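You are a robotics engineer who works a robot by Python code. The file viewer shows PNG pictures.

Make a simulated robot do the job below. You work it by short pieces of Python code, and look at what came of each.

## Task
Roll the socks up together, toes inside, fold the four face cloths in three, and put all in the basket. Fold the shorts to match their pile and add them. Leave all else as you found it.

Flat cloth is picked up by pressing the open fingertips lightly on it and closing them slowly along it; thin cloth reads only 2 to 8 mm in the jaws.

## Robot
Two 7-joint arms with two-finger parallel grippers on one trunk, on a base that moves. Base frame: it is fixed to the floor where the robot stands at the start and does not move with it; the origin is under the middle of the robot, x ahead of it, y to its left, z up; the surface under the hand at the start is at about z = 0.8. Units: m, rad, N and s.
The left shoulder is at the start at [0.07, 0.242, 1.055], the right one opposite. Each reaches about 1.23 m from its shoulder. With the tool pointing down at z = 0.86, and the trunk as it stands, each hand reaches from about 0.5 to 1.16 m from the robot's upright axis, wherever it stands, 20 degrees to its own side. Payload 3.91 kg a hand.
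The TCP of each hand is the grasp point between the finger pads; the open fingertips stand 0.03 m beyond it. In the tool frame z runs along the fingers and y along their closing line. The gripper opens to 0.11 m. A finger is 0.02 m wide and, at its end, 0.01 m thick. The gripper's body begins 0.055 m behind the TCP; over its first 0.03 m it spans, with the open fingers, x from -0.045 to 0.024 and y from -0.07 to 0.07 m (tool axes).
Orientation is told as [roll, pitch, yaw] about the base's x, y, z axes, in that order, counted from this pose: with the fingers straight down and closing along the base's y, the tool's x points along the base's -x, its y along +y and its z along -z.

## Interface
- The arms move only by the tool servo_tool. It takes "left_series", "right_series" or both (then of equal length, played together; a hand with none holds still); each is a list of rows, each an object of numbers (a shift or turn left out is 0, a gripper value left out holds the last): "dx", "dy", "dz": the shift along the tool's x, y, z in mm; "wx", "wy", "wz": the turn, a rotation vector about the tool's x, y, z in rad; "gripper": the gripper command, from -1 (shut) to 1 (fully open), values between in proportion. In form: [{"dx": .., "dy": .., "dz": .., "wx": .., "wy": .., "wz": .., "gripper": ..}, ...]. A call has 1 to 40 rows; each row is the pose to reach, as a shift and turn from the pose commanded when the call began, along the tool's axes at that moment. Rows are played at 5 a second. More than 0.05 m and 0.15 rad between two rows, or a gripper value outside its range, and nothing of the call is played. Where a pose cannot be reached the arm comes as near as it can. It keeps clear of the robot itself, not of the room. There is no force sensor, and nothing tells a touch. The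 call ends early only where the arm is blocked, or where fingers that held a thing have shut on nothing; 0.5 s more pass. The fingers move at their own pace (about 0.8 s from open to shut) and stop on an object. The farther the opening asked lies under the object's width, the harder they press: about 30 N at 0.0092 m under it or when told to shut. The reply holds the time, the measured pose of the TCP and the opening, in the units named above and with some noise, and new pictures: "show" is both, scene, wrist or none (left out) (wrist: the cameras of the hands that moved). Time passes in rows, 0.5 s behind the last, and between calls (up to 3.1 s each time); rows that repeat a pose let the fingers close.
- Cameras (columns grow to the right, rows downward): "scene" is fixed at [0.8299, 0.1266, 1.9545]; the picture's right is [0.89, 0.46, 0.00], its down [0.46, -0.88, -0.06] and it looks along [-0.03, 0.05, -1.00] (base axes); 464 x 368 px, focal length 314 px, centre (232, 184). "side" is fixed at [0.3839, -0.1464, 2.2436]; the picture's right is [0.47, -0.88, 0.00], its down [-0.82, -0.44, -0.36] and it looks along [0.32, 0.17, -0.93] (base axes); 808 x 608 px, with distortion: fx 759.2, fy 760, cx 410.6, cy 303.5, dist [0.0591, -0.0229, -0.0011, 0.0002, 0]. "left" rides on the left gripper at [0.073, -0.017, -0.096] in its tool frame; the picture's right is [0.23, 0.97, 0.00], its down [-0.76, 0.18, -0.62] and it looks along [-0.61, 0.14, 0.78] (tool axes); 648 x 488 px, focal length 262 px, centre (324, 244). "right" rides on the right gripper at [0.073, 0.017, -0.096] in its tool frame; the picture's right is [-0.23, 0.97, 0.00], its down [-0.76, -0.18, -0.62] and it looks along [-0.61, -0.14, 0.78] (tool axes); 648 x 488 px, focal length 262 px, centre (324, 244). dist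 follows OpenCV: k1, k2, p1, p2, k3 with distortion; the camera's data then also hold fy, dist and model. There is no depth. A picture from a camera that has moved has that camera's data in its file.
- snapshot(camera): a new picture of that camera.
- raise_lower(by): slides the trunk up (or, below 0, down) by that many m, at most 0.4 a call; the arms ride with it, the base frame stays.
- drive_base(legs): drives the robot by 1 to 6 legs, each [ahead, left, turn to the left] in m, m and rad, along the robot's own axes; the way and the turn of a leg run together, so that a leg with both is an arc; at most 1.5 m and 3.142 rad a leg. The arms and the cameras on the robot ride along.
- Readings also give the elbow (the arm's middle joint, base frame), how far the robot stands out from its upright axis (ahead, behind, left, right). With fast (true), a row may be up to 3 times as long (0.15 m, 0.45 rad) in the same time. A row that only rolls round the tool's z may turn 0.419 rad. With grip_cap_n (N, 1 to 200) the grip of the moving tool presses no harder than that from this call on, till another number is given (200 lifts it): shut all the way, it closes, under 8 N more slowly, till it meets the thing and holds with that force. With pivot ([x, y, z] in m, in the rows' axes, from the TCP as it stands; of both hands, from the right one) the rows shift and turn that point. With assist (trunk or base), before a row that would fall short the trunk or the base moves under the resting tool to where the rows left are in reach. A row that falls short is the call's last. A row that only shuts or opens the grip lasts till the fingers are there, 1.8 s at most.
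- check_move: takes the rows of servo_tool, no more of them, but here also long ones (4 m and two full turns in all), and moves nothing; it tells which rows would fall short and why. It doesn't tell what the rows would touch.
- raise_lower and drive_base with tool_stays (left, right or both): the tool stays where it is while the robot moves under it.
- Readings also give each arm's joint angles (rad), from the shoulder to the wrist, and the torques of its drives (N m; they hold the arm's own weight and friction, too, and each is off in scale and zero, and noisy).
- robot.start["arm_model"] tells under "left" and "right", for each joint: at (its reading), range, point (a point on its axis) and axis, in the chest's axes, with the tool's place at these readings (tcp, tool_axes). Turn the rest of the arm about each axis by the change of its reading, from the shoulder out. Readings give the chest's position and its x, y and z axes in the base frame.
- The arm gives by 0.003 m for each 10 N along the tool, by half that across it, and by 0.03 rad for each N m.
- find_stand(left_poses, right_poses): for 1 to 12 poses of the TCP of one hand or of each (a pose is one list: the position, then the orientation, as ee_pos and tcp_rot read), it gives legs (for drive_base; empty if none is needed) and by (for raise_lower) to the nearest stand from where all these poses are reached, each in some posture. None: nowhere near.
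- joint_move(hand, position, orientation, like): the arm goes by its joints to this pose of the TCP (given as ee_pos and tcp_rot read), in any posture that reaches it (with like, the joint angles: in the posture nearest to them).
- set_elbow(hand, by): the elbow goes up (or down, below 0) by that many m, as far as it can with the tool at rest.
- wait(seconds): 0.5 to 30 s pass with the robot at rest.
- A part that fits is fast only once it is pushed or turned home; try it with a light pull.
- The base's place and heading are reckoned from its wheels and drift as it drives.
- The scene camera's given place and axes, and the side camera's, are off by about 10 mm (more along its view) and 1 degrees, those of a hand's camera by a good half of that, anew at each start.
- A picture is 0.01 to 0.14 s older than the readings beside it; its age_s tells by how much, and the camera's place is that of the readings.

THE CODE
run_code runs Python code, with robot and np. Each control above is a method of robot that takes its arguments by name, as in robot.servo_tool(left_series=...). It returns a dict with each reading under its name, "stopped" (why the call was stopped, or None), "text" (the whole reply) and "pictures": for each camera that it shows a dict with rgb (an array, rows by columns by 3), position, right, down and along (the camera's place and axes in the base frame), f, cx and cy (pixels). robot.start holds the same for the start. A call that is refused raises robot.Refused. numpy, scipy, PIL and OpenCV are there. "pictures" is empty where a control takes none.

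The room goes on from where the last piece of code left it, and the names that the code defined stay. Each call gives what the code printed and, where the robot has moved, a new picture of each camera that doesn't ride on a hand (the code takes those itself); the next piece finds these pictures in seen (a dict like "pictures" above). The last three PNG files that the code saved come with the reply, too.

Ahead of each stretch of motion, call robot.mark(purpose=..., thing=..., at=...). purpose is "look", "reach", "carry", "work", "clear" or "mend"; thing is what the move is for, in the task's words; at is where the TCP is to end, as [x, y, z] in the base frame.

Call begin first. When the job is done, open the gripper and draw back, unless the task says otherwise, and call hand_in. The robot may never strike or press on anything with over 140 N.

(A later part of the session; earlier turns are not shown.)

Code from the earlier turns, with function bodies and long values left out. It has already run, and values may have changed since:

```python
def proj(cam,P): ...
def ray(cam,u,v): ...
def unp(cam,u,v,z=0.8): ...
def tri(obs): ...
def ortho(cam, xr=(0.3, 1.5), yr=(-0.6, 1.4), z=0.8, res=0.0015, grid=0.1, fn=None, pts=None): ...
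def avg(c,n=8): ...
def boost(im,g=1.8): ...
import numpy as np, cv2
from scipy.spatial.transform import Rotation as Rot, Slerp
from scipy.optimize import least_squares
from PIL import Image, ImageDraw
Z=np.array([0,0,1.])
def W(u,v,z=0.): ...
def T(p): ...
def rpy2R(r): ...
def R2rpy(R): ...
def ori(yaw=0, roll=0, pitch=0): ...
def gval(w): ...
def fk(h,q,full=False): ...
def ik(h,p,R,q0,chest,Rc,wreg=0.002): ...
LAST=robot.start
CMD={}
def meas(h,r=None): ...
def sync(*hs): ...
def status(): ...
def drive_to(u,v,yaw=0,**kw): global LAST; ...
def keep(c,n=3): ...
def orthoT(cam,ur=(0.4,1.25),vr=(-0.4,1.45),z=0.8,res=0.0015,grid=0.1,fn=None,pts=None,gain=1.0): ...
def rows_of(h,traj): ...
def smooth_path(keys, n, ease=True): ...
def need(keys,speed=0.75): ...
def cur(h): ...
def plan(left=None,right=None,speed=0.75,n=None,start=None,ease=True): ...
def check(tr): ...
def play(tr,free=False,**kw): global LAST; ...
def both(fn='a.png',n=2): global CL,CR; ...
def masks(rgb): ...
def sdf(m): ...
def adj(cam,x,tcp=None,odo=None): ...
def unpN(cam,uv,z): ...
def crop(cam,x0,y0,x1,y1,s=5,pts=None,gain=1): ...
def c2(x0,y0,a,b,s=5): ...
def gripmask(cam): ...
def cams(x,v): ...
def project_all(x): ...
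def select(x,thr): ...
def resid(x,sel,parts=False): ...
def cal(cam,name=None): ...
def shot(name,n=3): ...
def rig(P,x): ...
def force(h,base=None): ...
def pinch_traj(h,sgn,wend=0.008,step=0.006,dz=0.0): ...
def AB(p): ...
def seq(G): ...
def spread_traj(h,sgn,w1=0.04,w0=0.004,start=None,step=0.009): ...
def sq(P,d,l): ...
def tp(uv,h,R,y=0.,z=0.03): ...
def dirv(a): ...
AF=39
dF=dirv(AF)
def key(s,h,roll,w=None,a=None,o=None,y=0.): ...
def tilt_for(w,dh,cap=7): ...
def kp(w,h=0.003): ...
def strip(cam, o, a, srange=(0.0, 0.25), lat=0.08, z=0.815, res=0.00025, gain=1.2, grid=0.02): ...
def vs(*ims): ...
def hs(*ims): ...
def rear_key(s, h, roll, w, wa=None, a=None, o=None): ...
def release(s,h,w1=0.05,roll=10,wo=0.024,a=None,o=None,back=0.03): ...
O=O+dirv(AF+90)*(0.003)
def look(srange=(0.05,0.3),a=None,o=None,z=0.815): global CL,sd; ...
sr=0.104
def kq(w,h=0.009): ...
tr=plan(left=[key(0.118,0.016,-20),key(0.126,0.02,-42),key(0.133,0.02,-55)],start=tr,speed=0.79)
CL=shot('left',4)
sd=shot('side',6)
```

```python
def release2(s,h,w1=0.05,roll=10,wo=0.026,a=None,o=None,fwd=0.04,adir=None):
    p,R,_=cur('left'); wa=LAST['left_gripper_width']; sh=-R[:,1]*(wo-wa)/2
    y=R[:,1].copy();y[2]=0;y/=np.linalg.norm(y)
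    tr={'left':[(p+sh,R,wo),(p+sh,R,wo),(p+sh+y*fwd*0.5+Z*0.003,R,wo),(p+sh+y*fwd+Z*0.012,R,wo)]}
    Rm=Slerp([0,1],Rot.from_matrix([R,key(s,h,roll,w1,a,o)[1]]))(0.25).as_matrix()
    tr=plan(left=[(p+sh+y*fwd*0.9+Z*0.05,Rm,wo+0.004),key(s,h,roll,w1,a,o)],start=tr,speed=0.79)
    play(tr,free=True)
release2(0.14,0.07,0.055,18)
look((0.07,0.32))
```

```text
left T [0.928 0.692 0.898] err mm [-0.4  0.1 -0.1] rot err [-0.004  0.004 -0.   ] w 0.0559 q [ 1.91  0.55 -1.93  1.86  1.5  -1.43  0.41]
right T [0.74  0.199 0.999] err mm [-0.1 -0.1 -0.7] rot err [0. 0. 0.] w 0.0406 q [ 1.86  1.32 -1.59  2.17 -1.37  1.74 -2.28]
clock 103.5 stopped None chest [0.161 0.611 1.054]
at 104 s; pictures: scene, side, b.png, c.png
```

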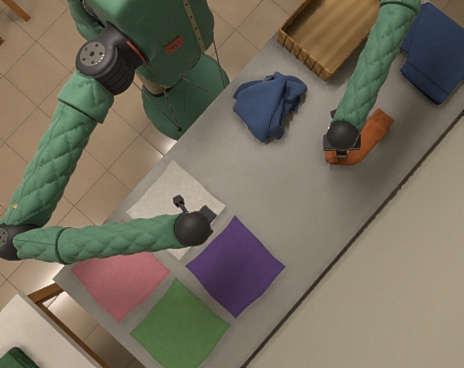

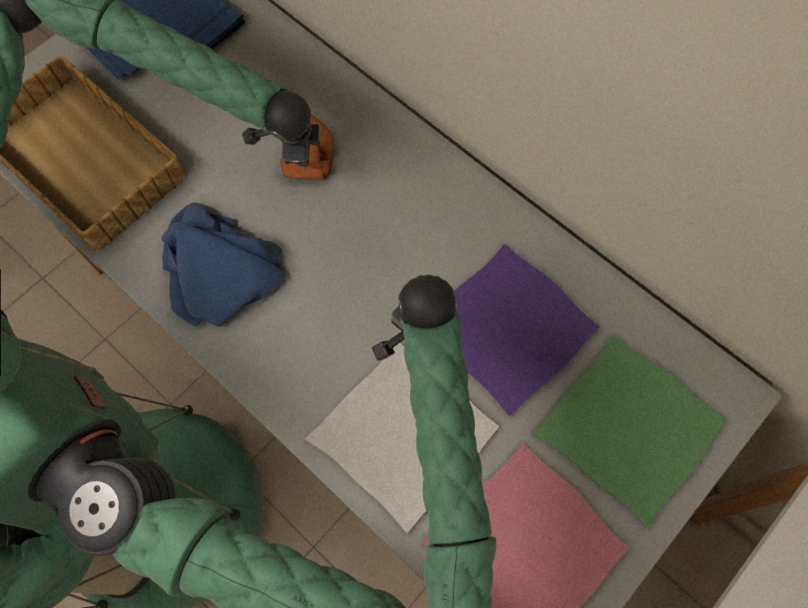

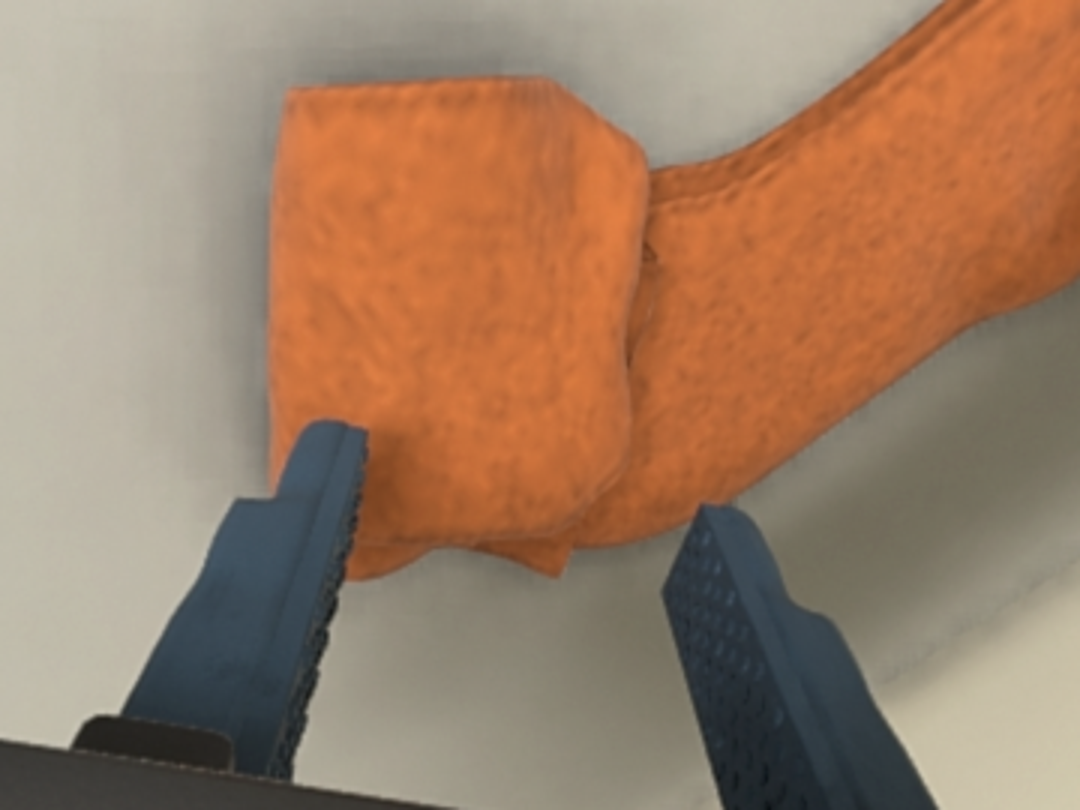

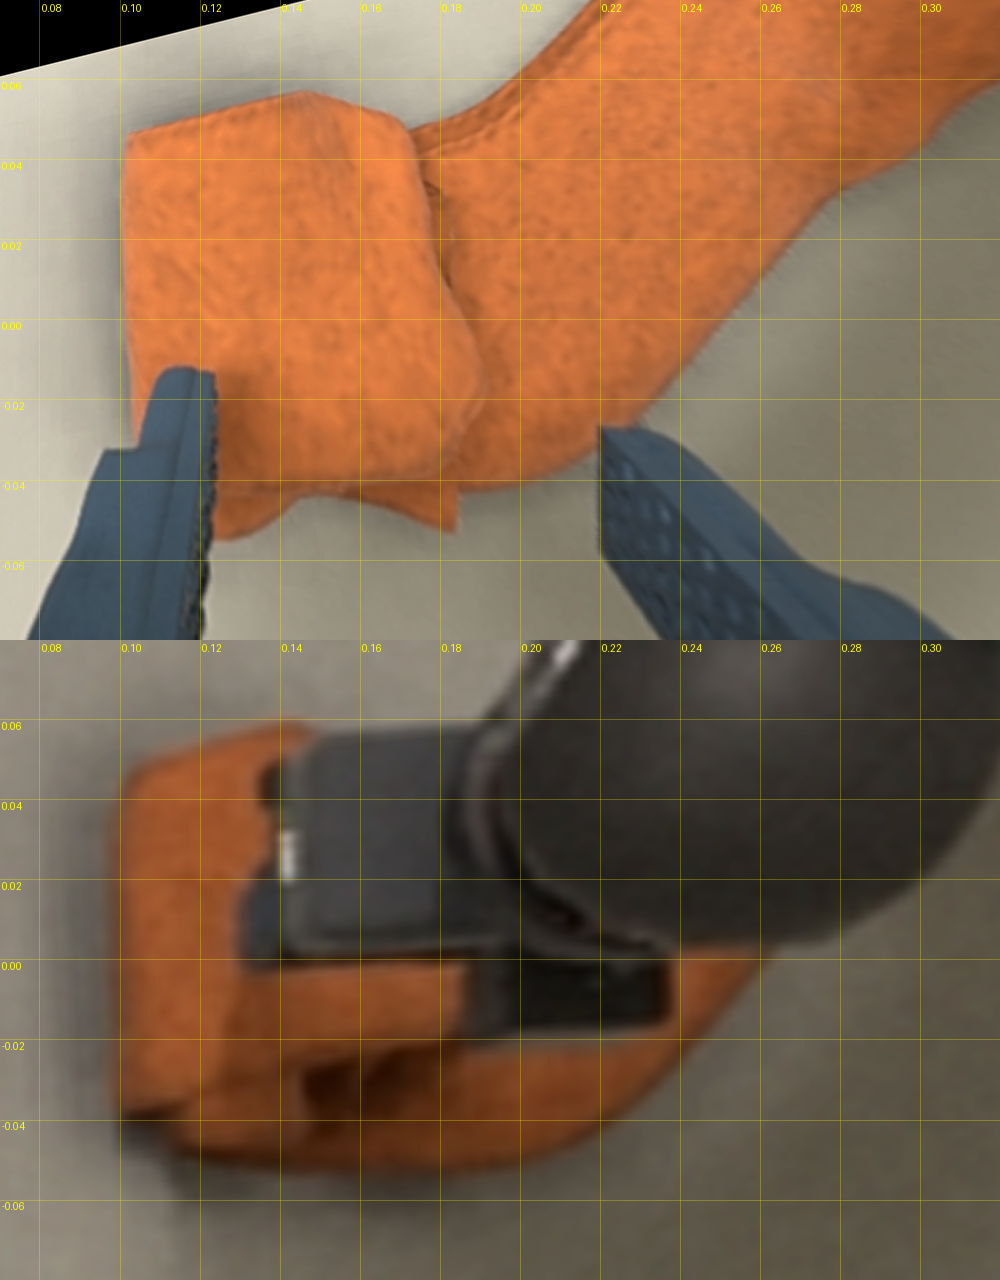

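```python
robot.mark(purpose='mend',thing='socks',at=W(*(O+dF*0.11),0.84).tolist())
sr=0.097
def kq(w,h=0.0085): return key(sr,h,0,w,y=-w/2)
tr=plan(left=[kq(0.102,0.04),kq(0.102)],n=6)
tr['left']+=[kq(w) for w in np.linspace(0.094,0.024,10)]
play(tr); status()
CL=shot('left',4); crop(CL,160,30,520,330,3,gain=1.1).save('a.png')
sd=shot('side',6); crop(sd,265,130,355,200,10,gain=1.4).save('b.png')
```

```text
left T [0.912 0.679 0.838] err mm [ 0.7  0.4 -0.2] rot err [-0.001 -0.004 -0.   ] w 0.0238 q [ 1.78  0.58 -1.88  1.81  1.69 -1.34  0.3 ]
right T [0.74  0.199 0.999] err mm [ 0.1  0.1 -0.8] rot err [0. 0. 0.] w 0.0406 q [ 1.86  1.32 -1.59  2.17 -1.37  1.74 -2.28]
clock 107.2 stopped None chest [0.161 0.611 1.054]
at 107 s; pictures: scene, side, a.png, b.png
```

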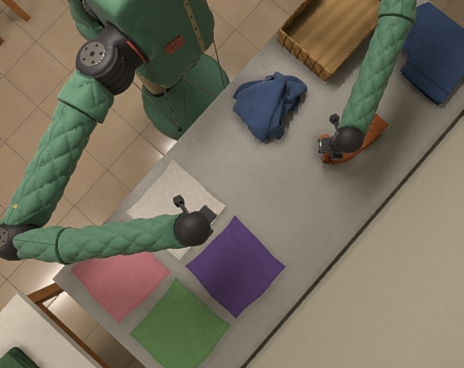

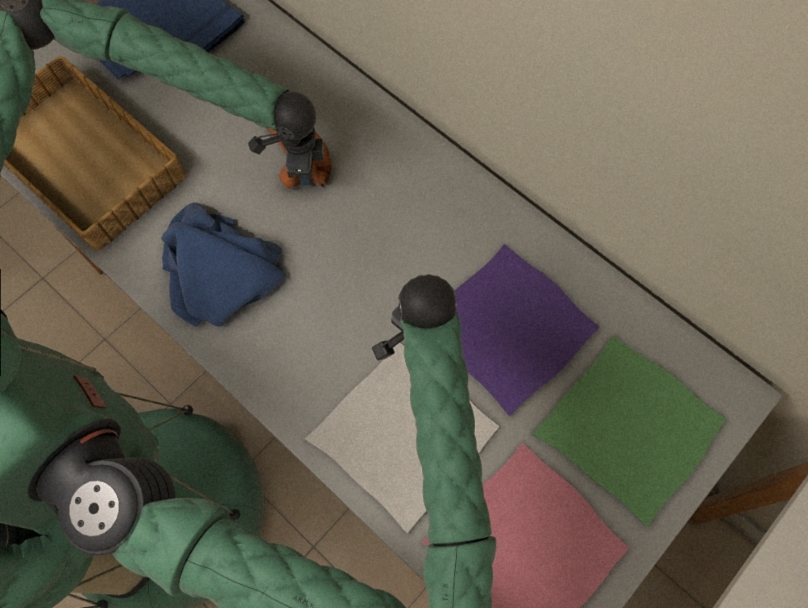

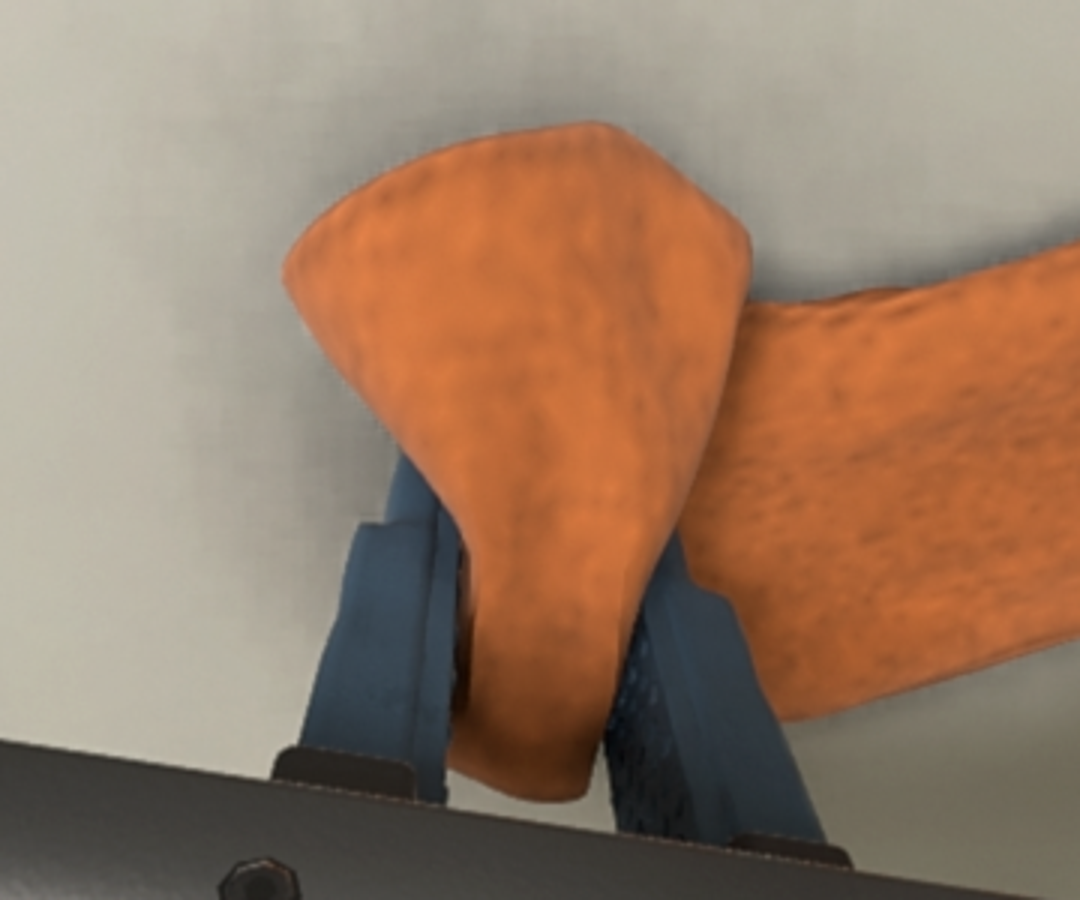

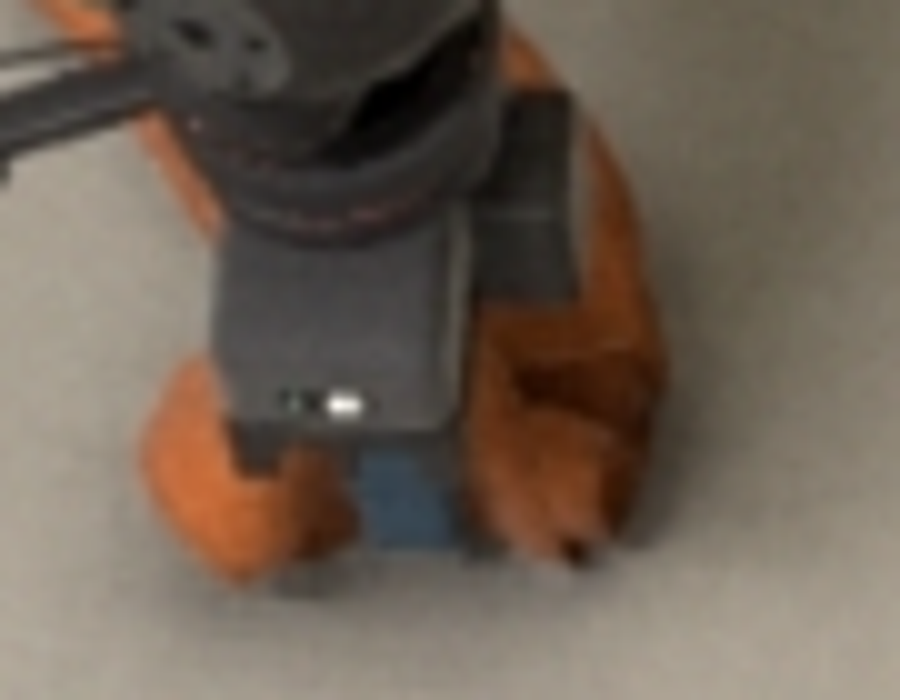

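```python
tr={'left':[kq(0.04),kq(0.058),key(sr+0.005,0.016,0,0.07,y=-0.035),key(sr+0.013,0.024,0,0.075,y=-0.0375),key(sr+0.018,0.036,0,0.075,y=-0.0375)]}
tr=plan(left=[key(0.14,0.075,10,0.06)],start=tr,n=3)
play(tr,free=True)
look((0.05,0.30))
sc=shot('scene',8); hs(crop(sc,305,95,405,185,7,gain=1.4),crop(sd,230,70,350,196,5,gain=1.4)).save('a.png')
```

```text
left T [0.931 0.695 0.905] err mm [-0.5  0.6  0.6] rot err [-0.001  0.001 -0.   ] w 0.06 q [ 1.88  0.57 -1.89  1.82  1.62 -1.42  0.32]
right T [0.74  0.199 0.999] err mm [-0.2  0.1 -0.6] rot err [0. 0. 0.] w 0.0406 q [ 1.86  1.32 -1.59  2.17 -1.37  1.74 -2.28]
clock 109.2 stopped None chest [0.161 0.611 1.055]
at 109 s; pictures: scene, side, b.png, c.png, a.png
```

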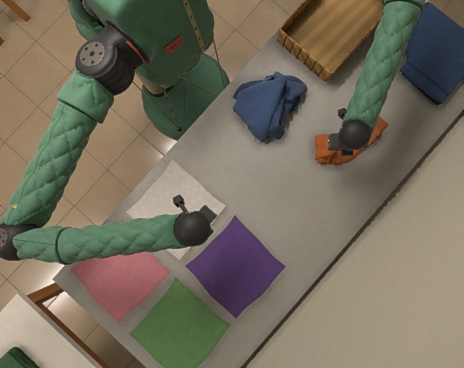

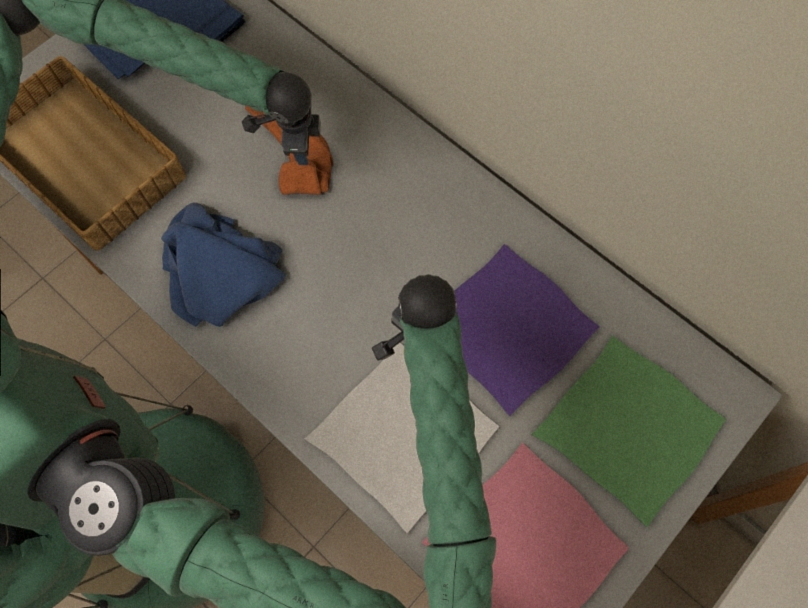

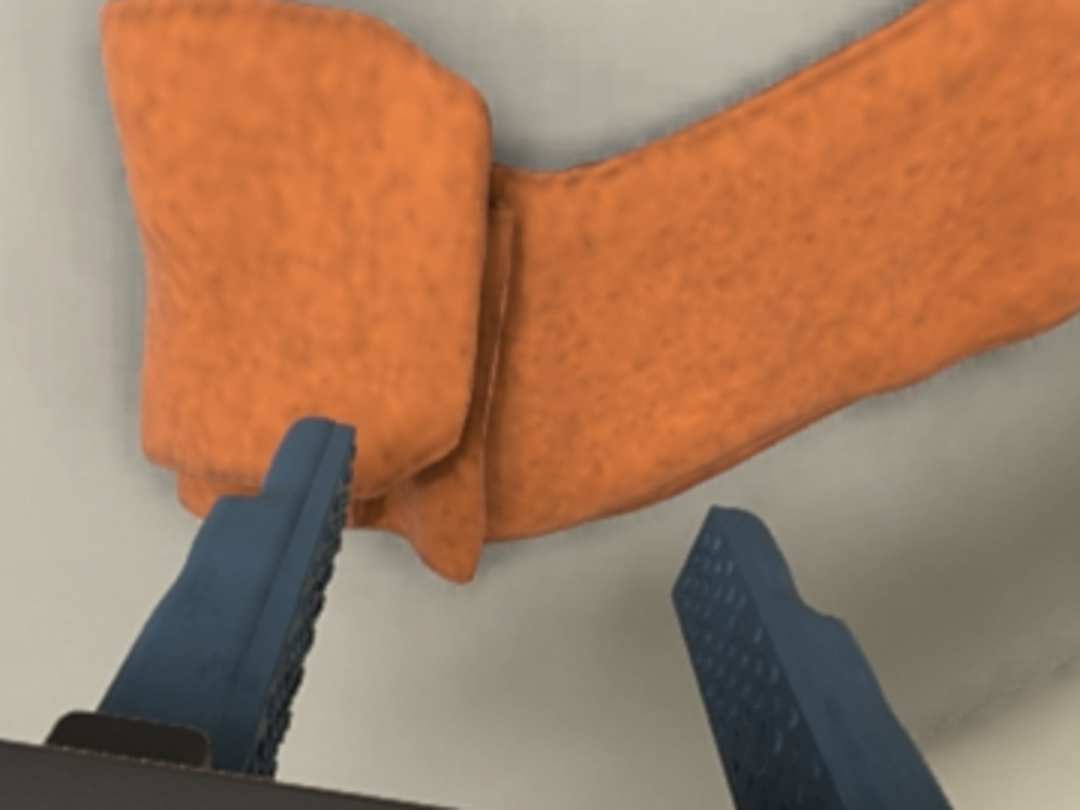

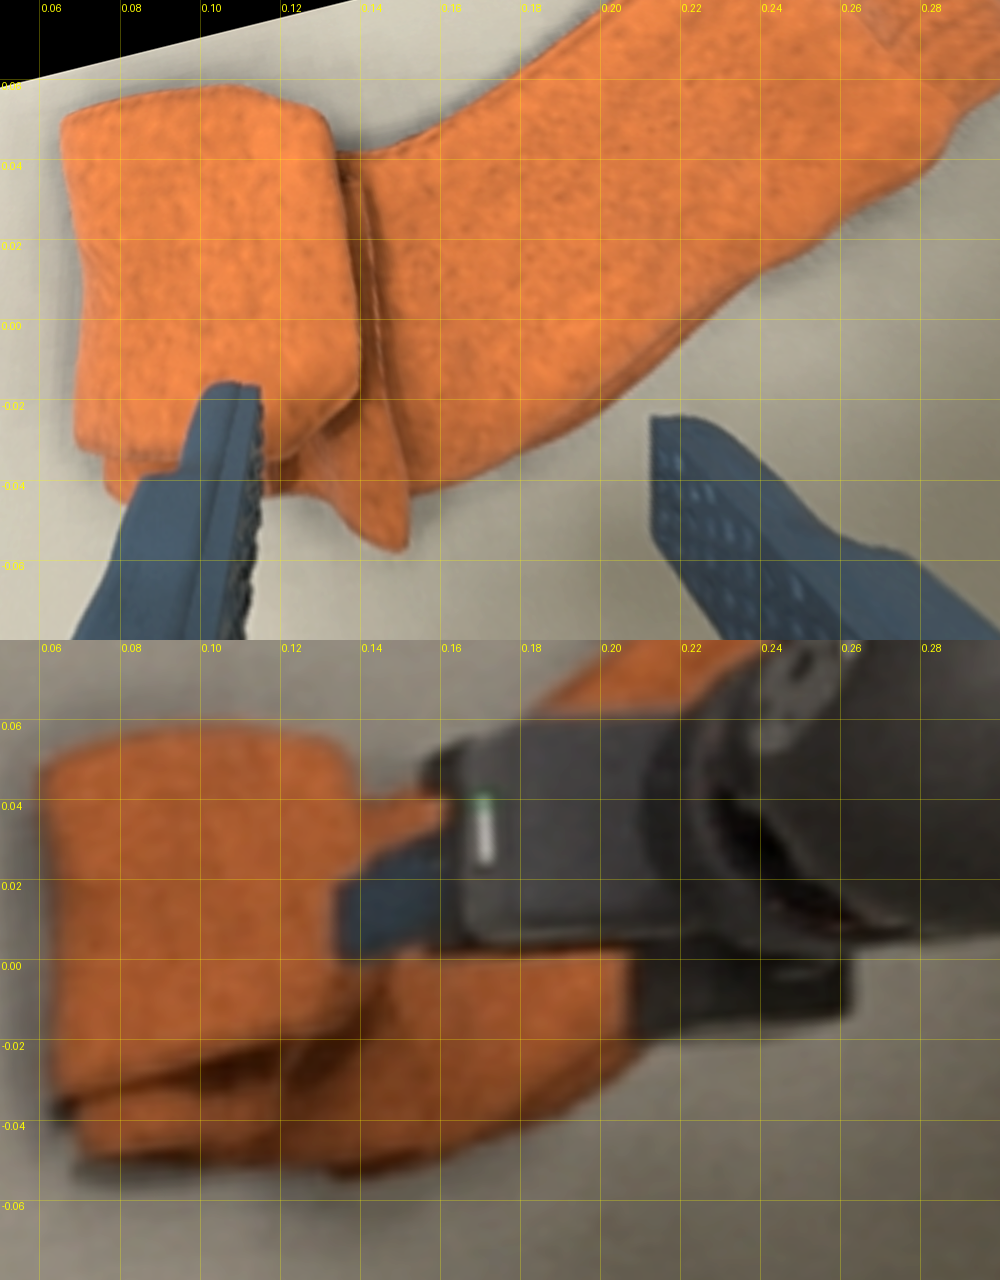

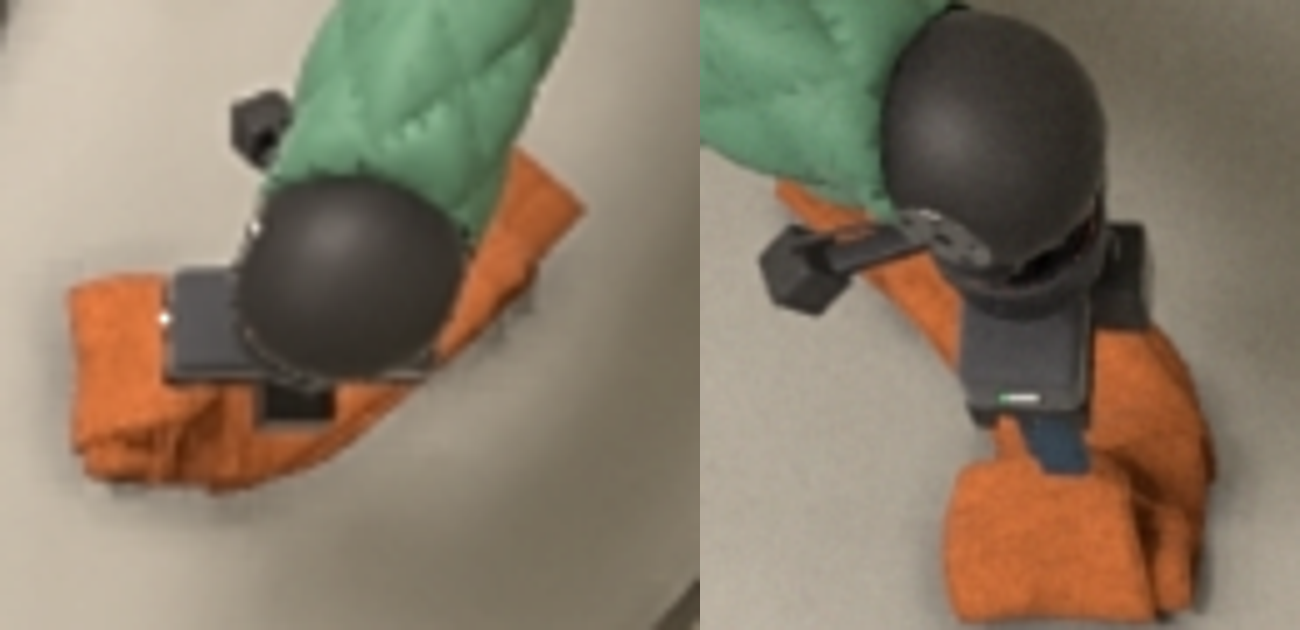

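```python
def horiz(adeg,spin,elev=0):
    # tool z along table direction adeg (elev up); spin=0: camera on top, closing line level
    z=W(*dirv(adeg))*np.cos(np.radians(elev))+Z*np.sin(np.radians(elev))
    x=Z-z*(Z@z);x/=np.linalg.norm(x); y=np.cross(z,x)
    return np.stack([x,y,z],1)@Rot.from_euler('z',np.radians(spin)).as_matrix()
ch=np.array(LAST['chest position']);Rc=np.array(LAST['chest axes']).T
print(Rc)
q0=np.array(LAST['right_joint angles'])
for pos in [(0.9,0.5,1.05),(0.9,0.6,1.1),(0.95,0.6,1.1)]:
  for a in (45,60,75,90):
    for spin in (0,180):
        q=q0.copy(); p0,Rs=CMD['right']; R1=horiz(a,spin); p1=W(*pos)
        sl=Slerp([0,1],Rot.from_matrix([Rs,R1]))
        for t in np.linspace(0.1,1,10): q,e=ik('right',p0+(p1-p0)*t,sl(t).as_matrix(),q,ch,Rc)
        print(pos,a,spin,q,round(e,4),round(np.degrees(Rot.from_matrix(R1@Rs.T).magnitude())))
```

```text
[[ 0.971  0.241  0.007]
 [-0.241  0.971 -0.004]
 [-0.008  0.003  1.   ]]
(0.9, 0.5, 1.05) 45 0 [ 1.938  0.982 -2.015  2.189 -0.435 -0.423 -1.007] 0.0 148
(0.9, 0.5, 1.05) 45 180 [ 1.265  1.    -1.221  2.188 -2.808  0.401 -2.02 ] 0.0 99
(0.9, 0.5, 1.05) 60 0 [ 1.566  1.04  -1.575  2.096 -0.407 -0.008 -1.171] 0.0 138
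(0.9, 0.5, 1.05) 60 180 [ 1.53   1.04  -1.532  2.096 -1.976  0.018 -2.753] 0.0 105
(0.9, 0.5, 1.05) 75 0 [ 1.452  1.013 -1.433  1.985 -0.215  0.35  -1.389] 0.0 129
(0.9, 0.5, 1.05) 75 180 [ 2.054  0.926 -2.192  1.985 -2.297 -0.478 -2.297] 0.0 112
(0.9, 0.5, 1.05) 90 0 [ 1.475  0.962 -1.456  1.863 -0.11   0.679 -1.486] 0.0 120
(0.9, 0.5, 1.05) 90 180 [ 1.902  0.92  -2.013  1.862 -2.742 -0.719 -1.907] 0.0 120
(0.9, 0.6, 1.1) 45 0 [ 2.174  0.716 -2.185  2.165 -0.361 -0.596 -0.833] 0.0 148
(0.9, 0.6, 1.1) 45 180 [ 1.394  0.809 -1.269  2.164 -2.812  0.585 -1.967] 0.0 99
(0.9, 0.6, 1.1) 60 0 [ 1.848  0.848 -1.811  2.085 -0.469 -0.193 -0.949] 0.0 138
(0.9, 0.6, 1.1) 60 180 [ 1.414  0.843 -1.291  2.085 -2.327  0.263 -2.415] 0.0 105
(0.9, 0.6, 1.1) 75 0 [ 1.579  0.855 -1.492  1.982 -0.363  0.199 -1.163] 0.0 129
(0.9, 0.6, 1.1) 75 180 [ 2.034  0.789 -2.063  1.982 -2.073 -0.343 -2.429] 0.0001 112
(0.9, 0.6, 1.1) 90 0 [ 1.526  0.812 -1.426  1.862 -0.201  0.538 -1.337] 0.0 120
(0.9, 0.6, 1.1) 90 180 [ 2.096  0.712 -2.18   1.862 -2.379 -0.673 -2.117] 0.0001 120
(0.95, 0.6, 1.1) 45 0 [ 2.097  0.707 -2.12   2.051 -0.383 -0.514 -0.843] 0.0 148
(0.95, 0.6, 1.1) 45 180 [ 1.39   0.773 -1.262  2.051 -2.76   0.513 -2.039] 0.0 99
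(0.95, 0.6, 1.1) 60 0 [ 1.768  0.814 -1.728  1.968 -0.476 -0.108 -0.974] 0.0 138
(0.95, 0.6, 1.1) 60 180 [ 1.475  0.809 -1.364  1.967 -2.16   0.185 -2.57 ] 0.0 105
(0.95, 0.6, 1.1) 75 0 [ 1.552  0.804 -1.461  1.859 -0.347  0.274 -1.197] 0.0 129
(0.95, 0.6, 1.1) 75 180 [ 2.057  0.719 -2.125  1.858 -2.119 -0.432 -2.347] 0.0001 112
(0.95, 0.6, 1.1) 90 0 [ 1.521  0.756 -1.418  1.732 -0.199  0.613 -1.352] 0.0 120
(0.95, 0.6, 1.1) 90 180 [ 2.09   0.644 -2.216  1.731 -2.371 -0.757 -2.091] 0.0001 120
at 109 s; pictures: none, as the robot has not moved
```

```python
def testwind(pos,a,elev=0,tot=600,spin0=180):
    R1=horiz(a,spin0,elev);p1=W(*pos)
    tr=plan(right=[(p1,R1)],n=8,ease=False)
    for ang in np.linspace(0,tot,31)[1:]: tr['right'].append((p1,horiz(a,spin0+ang,elev),0.04))
    try: r=robot.check_move(right_series=rows_of('right',tr['right'])); print(pos,a,elev,r['text'][:600])
    except robot.Refused as e: print('refused',e)
testwind((0.9,0.5,1.05),60)
testwind((0.9,0.5,1.05),50)
testwind((0.9,0.5,1.05),70)
testwind((0.9,0.5,1.05),60,-15)
```

```text
(0.9, 0.5, 1.05) 60 0 right hand would fall short: row 21, 22, 23 (row 21: joint 5, 7 at its end (1 is at the shoulder); short by 0.001 m and 0.628 rad; another posture of the arm reaches the last pose; with assist the robot looks for a place from which the rows are in reach)
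(0.9, 0.5, 1.05) 50 0 right hand would fall short: row 20, 21, 22, 23, 38 (row 20: joint 5, 7 at its end (1 is at the shoulder); short by 0.002 m and 0.838 rad; another posture of the arm reaches the last pose; with assist the robot looks for a place from which the rows are in reach)
(0.9, 0.5, 1.05) 70 0 right hand would fall short: row 7, 8, 9, 10, 21, 22, 23 (row 7: joint 7 at its end (1 is at the shoulder); short by 0.042 m and 0.227 rad; another posture of the arm reaches the last pose; with assist the robot looks for a place from which the rows are in reach)
(0.9, 0.5, 1.05) 60 -15 right hand would fall short: row 8, 21, 22 (row 8: joint 7 at its end (1 is at the shoulder); short by 0.01 m and 0.052 rad; another posture of the arm reaches the last pose; with assist the robot looks for a place from which the rows are in reach)
at 109 s; pictures: scene, side
```

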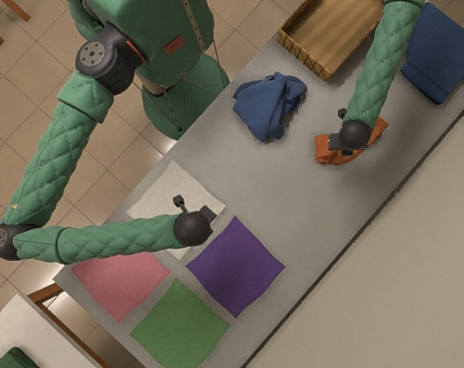

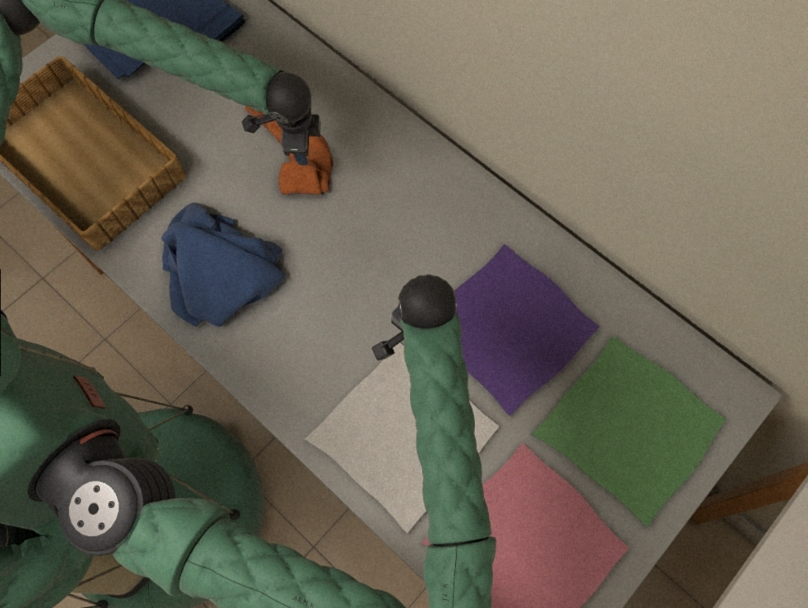

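```python
orthoT(sc,(0.8,1.15),(0.55,1.0),z=0.805,res=0.0005,grid=0.05,fn='c.png',gain=1.3)
robot.mark(purpose='reach',thing='socks',at=W(1.0,0.85,0.835).tolist())
tr=plan(left=[(W(1.0,0.85,0.895),ori(-15),0.05)]); play(tr,free=True)
CL=shot('left',4); Image.fromarray(CL['rgb']).save('a.png')
orthoT(CL,(0.88,1.12),(0.68,0.98),z=0.806,res=0.0003,grid=0.02,fn='b.png')
```

```text
left T [1.    0.85  0.895] err mm [0.1 0.3 0.3] rot err [-0.002 -0.007  0.004] w 0.0499 q [ 1.85  0.74 -1.9   1.63  1.75 -1.41  0.58]
right T [0.74  0.199 0.999] err mm [-0.2 -0.  -0.8] rot err [0. 0. 0.] w 0.0406 q [ 1.86  1.33 -1.59  2.17 -1.38  1.74 -2.28]
clock 110.9 stopped None chest [0.161 0.612 1.055]
at 111 s; pictures: scene, side, c.png, a.png, b.png
```

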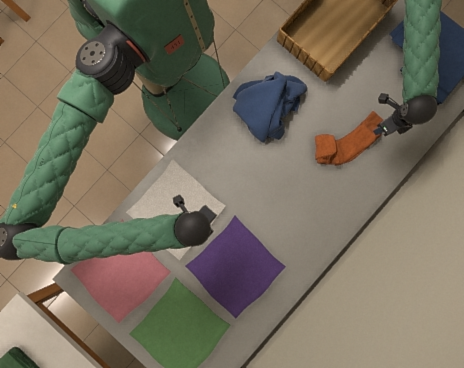

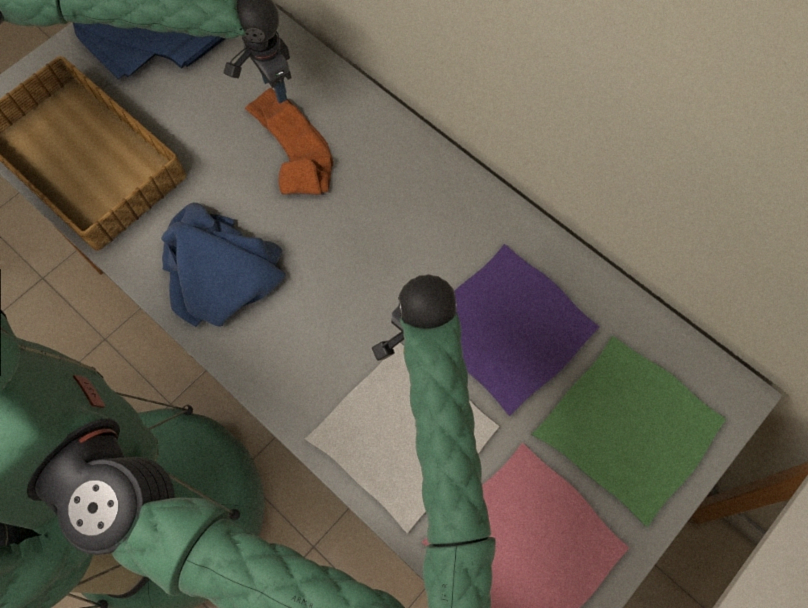

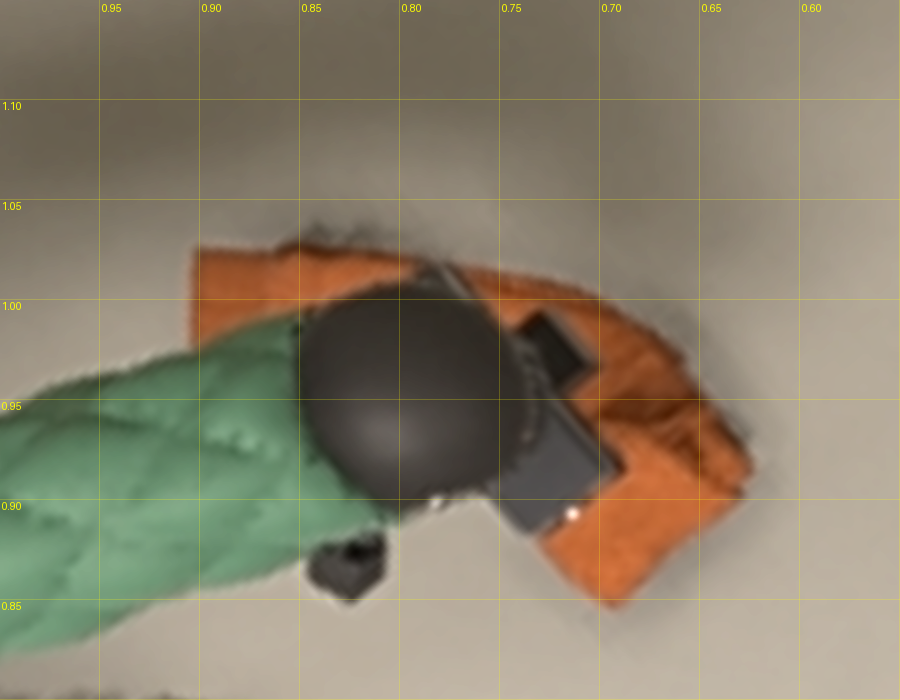

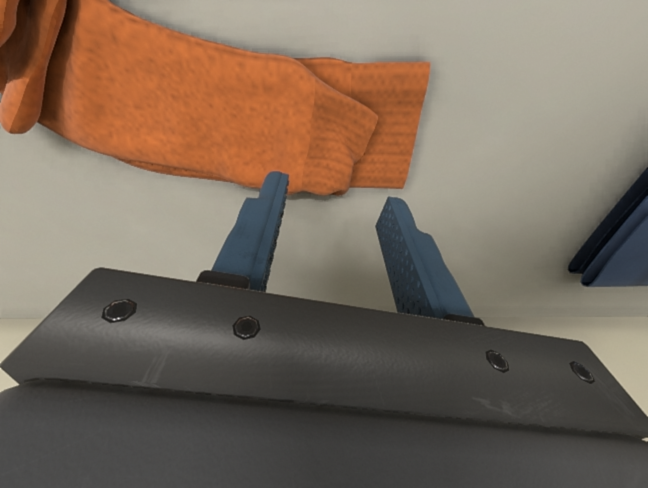

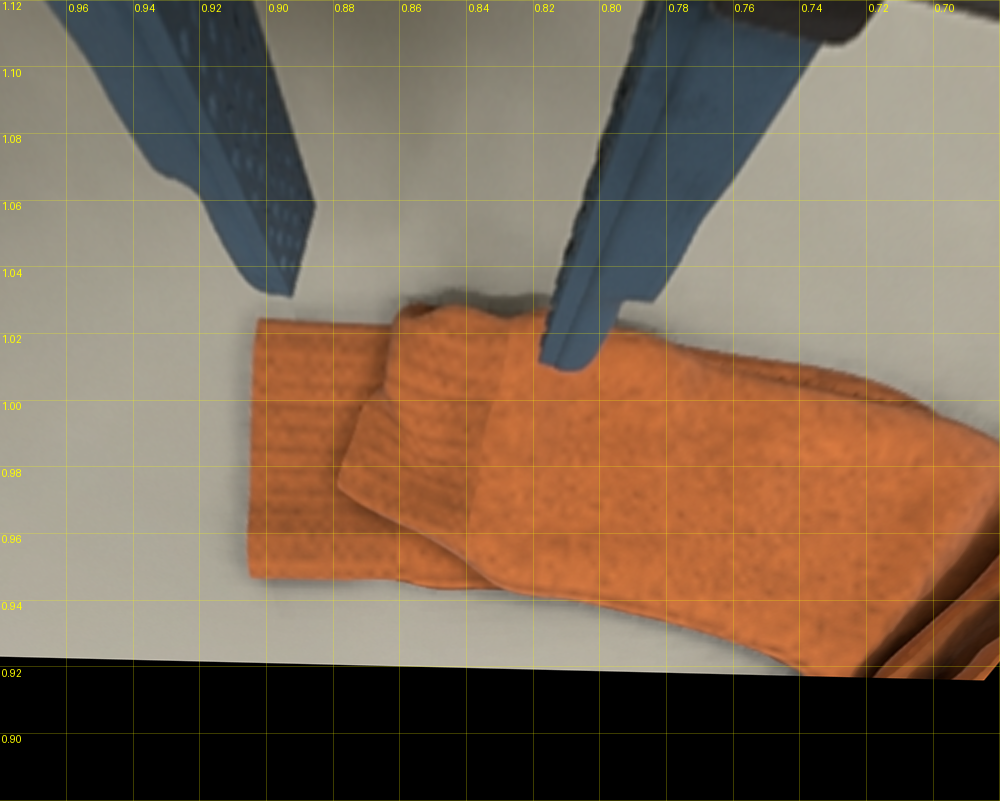

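```python
OC=np.array([0.986,0.838])
def kc(w,h=0.003):
    wa=max(w,0.008); return key(0,h,-tilt_for(wa,0.0023,5),w,87,OC,y=-wa/2)
tr=plan(left=[kc(0.048,0.02),kc(0.048)],n=5)
tr['left']+=[kc(0.048)]+[kc(w) for w in [0.042,0.036,0.03,0.024,0.018,0.012,0,0,0]]
play(tr); status()
robot.mark(purpose='work',thing='socks',at=W(0.93,0.58,1.35).tolist())
tr=plan(left=[(W(0.975,0.82,0.90),ori(-5))],n=3); play(tr); status()
CL=shot('left',4); crop(CL,160,30,520,330,3,gain=1.1).save('a.png')
```

```text
left T [0.986 0.845 0.835] err mm [0.1 0.4 2.6] rot err [ 0.003 -0.001  0.001] w 0.0065 q [ 1.77  0.77 -1.9   1.66  1.76 -1.31  0.79]
right T [0.74  0.199 0.999] err mm [-0.2  0.1 -0.6] rot err [0. 0. 0.] w 0.0406 q [ 1.86  1.32 -1.59  2.16 -1.37  1.74 -2.28]
clock 113.9 stopped None chest [0.16  0.612 1.054]
left T [0.975 0.821 0.9  ] err mm [0.1 0.7 0. ] rot err [0.    0.007 0.002] w 0.0063 q [ 1.87  0.73 -1.91  1.69  1.78 -1.41  0.82]
right T [0.74  0.199 0.999] err mm [-0.   0.1 -0.9] rot err [0. 0. 0.] w 0.0406 q [ 1.86  1.33 -1.59  2.17 -1.37  1.74 -2.28]
clock 115.0 stopped None chest [0.161 0.612 1.055]
at 115 s; pictures: scene, side, a.png
```

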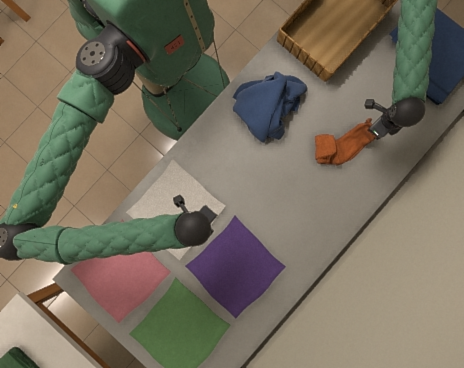

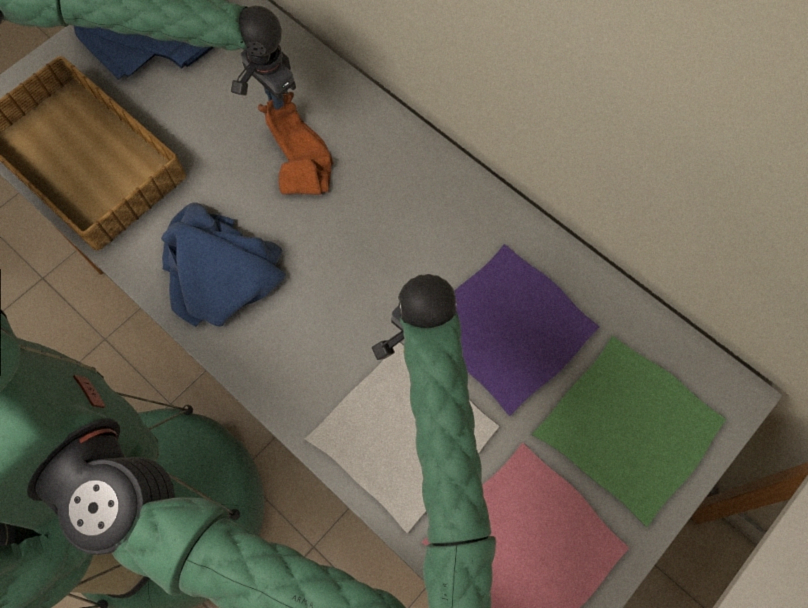

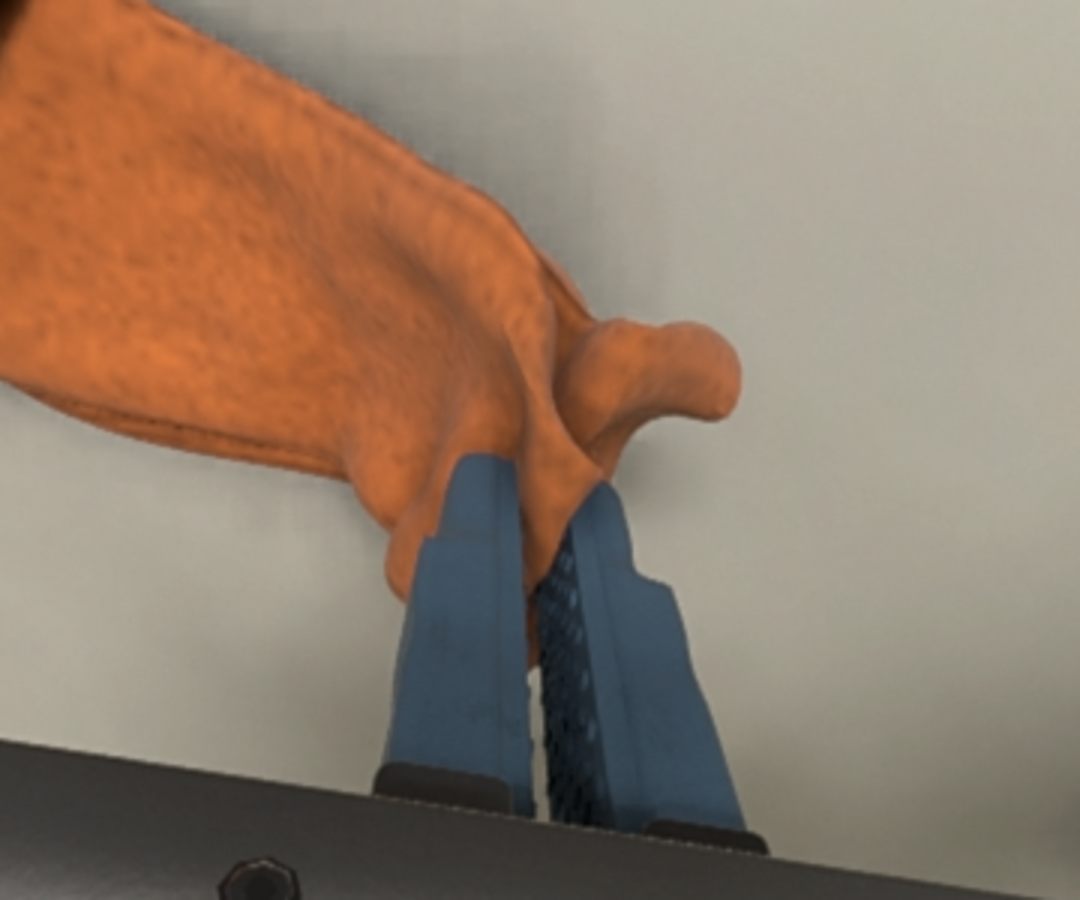

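```python
ch=np.array(LAST['chest position']);Rc=np.array(LAST['chest axes']).T
for tgt in [(0.93,0.58,1.34),(0.90,0.58,1.32)]:
    tr=plan(left=[(W(0.94,0.72,1.06),ori(-35)),(W(*tgt),ori(-120))]); check(tr)
    q=np.array(LAST['left_joint angles'])
    for p,R,w in tr['left']: q,e=ik('left',p,R,q,ch,Rc)
    print(q,e)
def aligned(tcp,elev=0):
    # direction in which the right tool lies in line with its forearm
    def f(x):
        q=np.array([x[0],x[1],x[2],x[3],-2.3,0.0,0.0]); P,Rt=fk('right',q); P=ch+Rc@P; z=Rc@Rt[:,2]
        return np.r_[P-tcp,0.3*(z[2]-np.sin(np.radians(elev)))]
    s=least_squares(f,[1.5,1.0,-1.5,2.0]); q=np.r_[s.x,-2.3,0,0]; P,Rt,pts,ax=fk('right',q,True); z=T(Rc@Rt[:,2])
    return s.x,np.degrees(np.arctan2(z[1],z[0])),T(ch+Rc@pts[3]),s.cost
for t in [(0.9,0.58,1.0),(0.86,0.52,1.0),(0.82,0.45,1.0),(0.9,0.58,1.05)]:
    for el in (0,-10,10): print(t,el,aligned(W(*t),el))
```

```text
every row is in reach
[ 2.104  0.275 -1.471  1.223  1.999 -1.954 -1.032] 2.214403704090837e-06
every row is in reach
[ 2.093  0.318 -1.461  1.345  2.019 -1.926 -0.955] 1.8639885945204518e-06
(0.9, 0.58, 1.0) 0 (array([ 1.427,  0.9  , -1.507,  2.051]), np.float64(65.66506860364873), array([ 0.582, -0.033,  1.004]), np.float64(6.833079222527666e-31))
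(0.9, 0.58, 1.0) -10 (array([ 1.771,  0.875, -1.859,  2.051]), np.float64(65.92161804523958), array([ 0.589, -0.025,  1.118]), np.float64(1.3906506807367603e-22))
(0.9, 0.58, 1.0) 10 (array([ 1.091,  0.848, -1.163,  2.051]), np.float64(63.80924152773382), array([ 0.568, -0.015,  0.89 ]), np.float64(6.019241764850807e-21))
(0.86, 0.52, 1.0) 0 (array([ 1.396,  1.044, -1.481,  2.16 ]), np.float64(63.58635673530966), array([ 0.52 , -0.081,  1.004]), np.float64(1.449804540684734e-17))
(0.86, 0.52, 1.0) -10 (array([ 1.817,  1.017, -1.909,  2.16 ]), np.float64(63.94808579263513), array([ 0.528, -0.074,  1.118]), np.float64(1.3824334138756276e-26))
(0.86, 0.52, 1.0) 10 (array([ 0.996,  0.979, -1.074,  2.16 ]), np.float64(61.72792563061872), array([ 0.506, -0.062,  0.89 ]), np.float64(2.542664188408026e-24))
(0.82, 0.45, 1.0) 0 (array([ 1.323,  1.213, -1.412,  2.261]), np.float64(59.54588954237732), array([ 0.439, -0.125,  1.004]), np.float64(3.111092247759331e-26))
(0.82, 0.45, 1.0) -10 (array([ 1.917,  1.18 , -2.016,  2.261]), np.float64(60.01561008708714), array([ 0.449, -0.119,  1.119]), np.float64(4.566833519494663e-18))
(0.82, 0.45, 1.0) 10 (array([ 0.807,  1.12 , -0.887,  2.261]), np.float64(57.65892135574315), array([ 0.426, -0.106,  0.89 ]), np.float64(2.330893534094611e-16))
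(0.9, 0.58, 1.05) 0 (array([ 1.561,  0.903, -1.569,  2.055]), np.float64(65.89267063615802), array([ 0.585, -0.034,  1.05 ]), np.float64(3.750020347160483e-17))
(0.9, 0.58, 1.05) -10 (array([ 1.902,  0.865, -1.916,  2.055]), np.float64(65.20079021605093), array([ 0.582, -0.022,  1.164]), np.float64(2.3453301567935315e-20))
(0.9, 0.58, 1.05) 10 (array([ 1.221,  0.865, -1.221,  2.055]), np.float64(65.01566672653523), array([ 0.58 , -0.021,  0.936]), np.float64(2.954989927144029e-23))
at 115 s; pictures: scene, side
```

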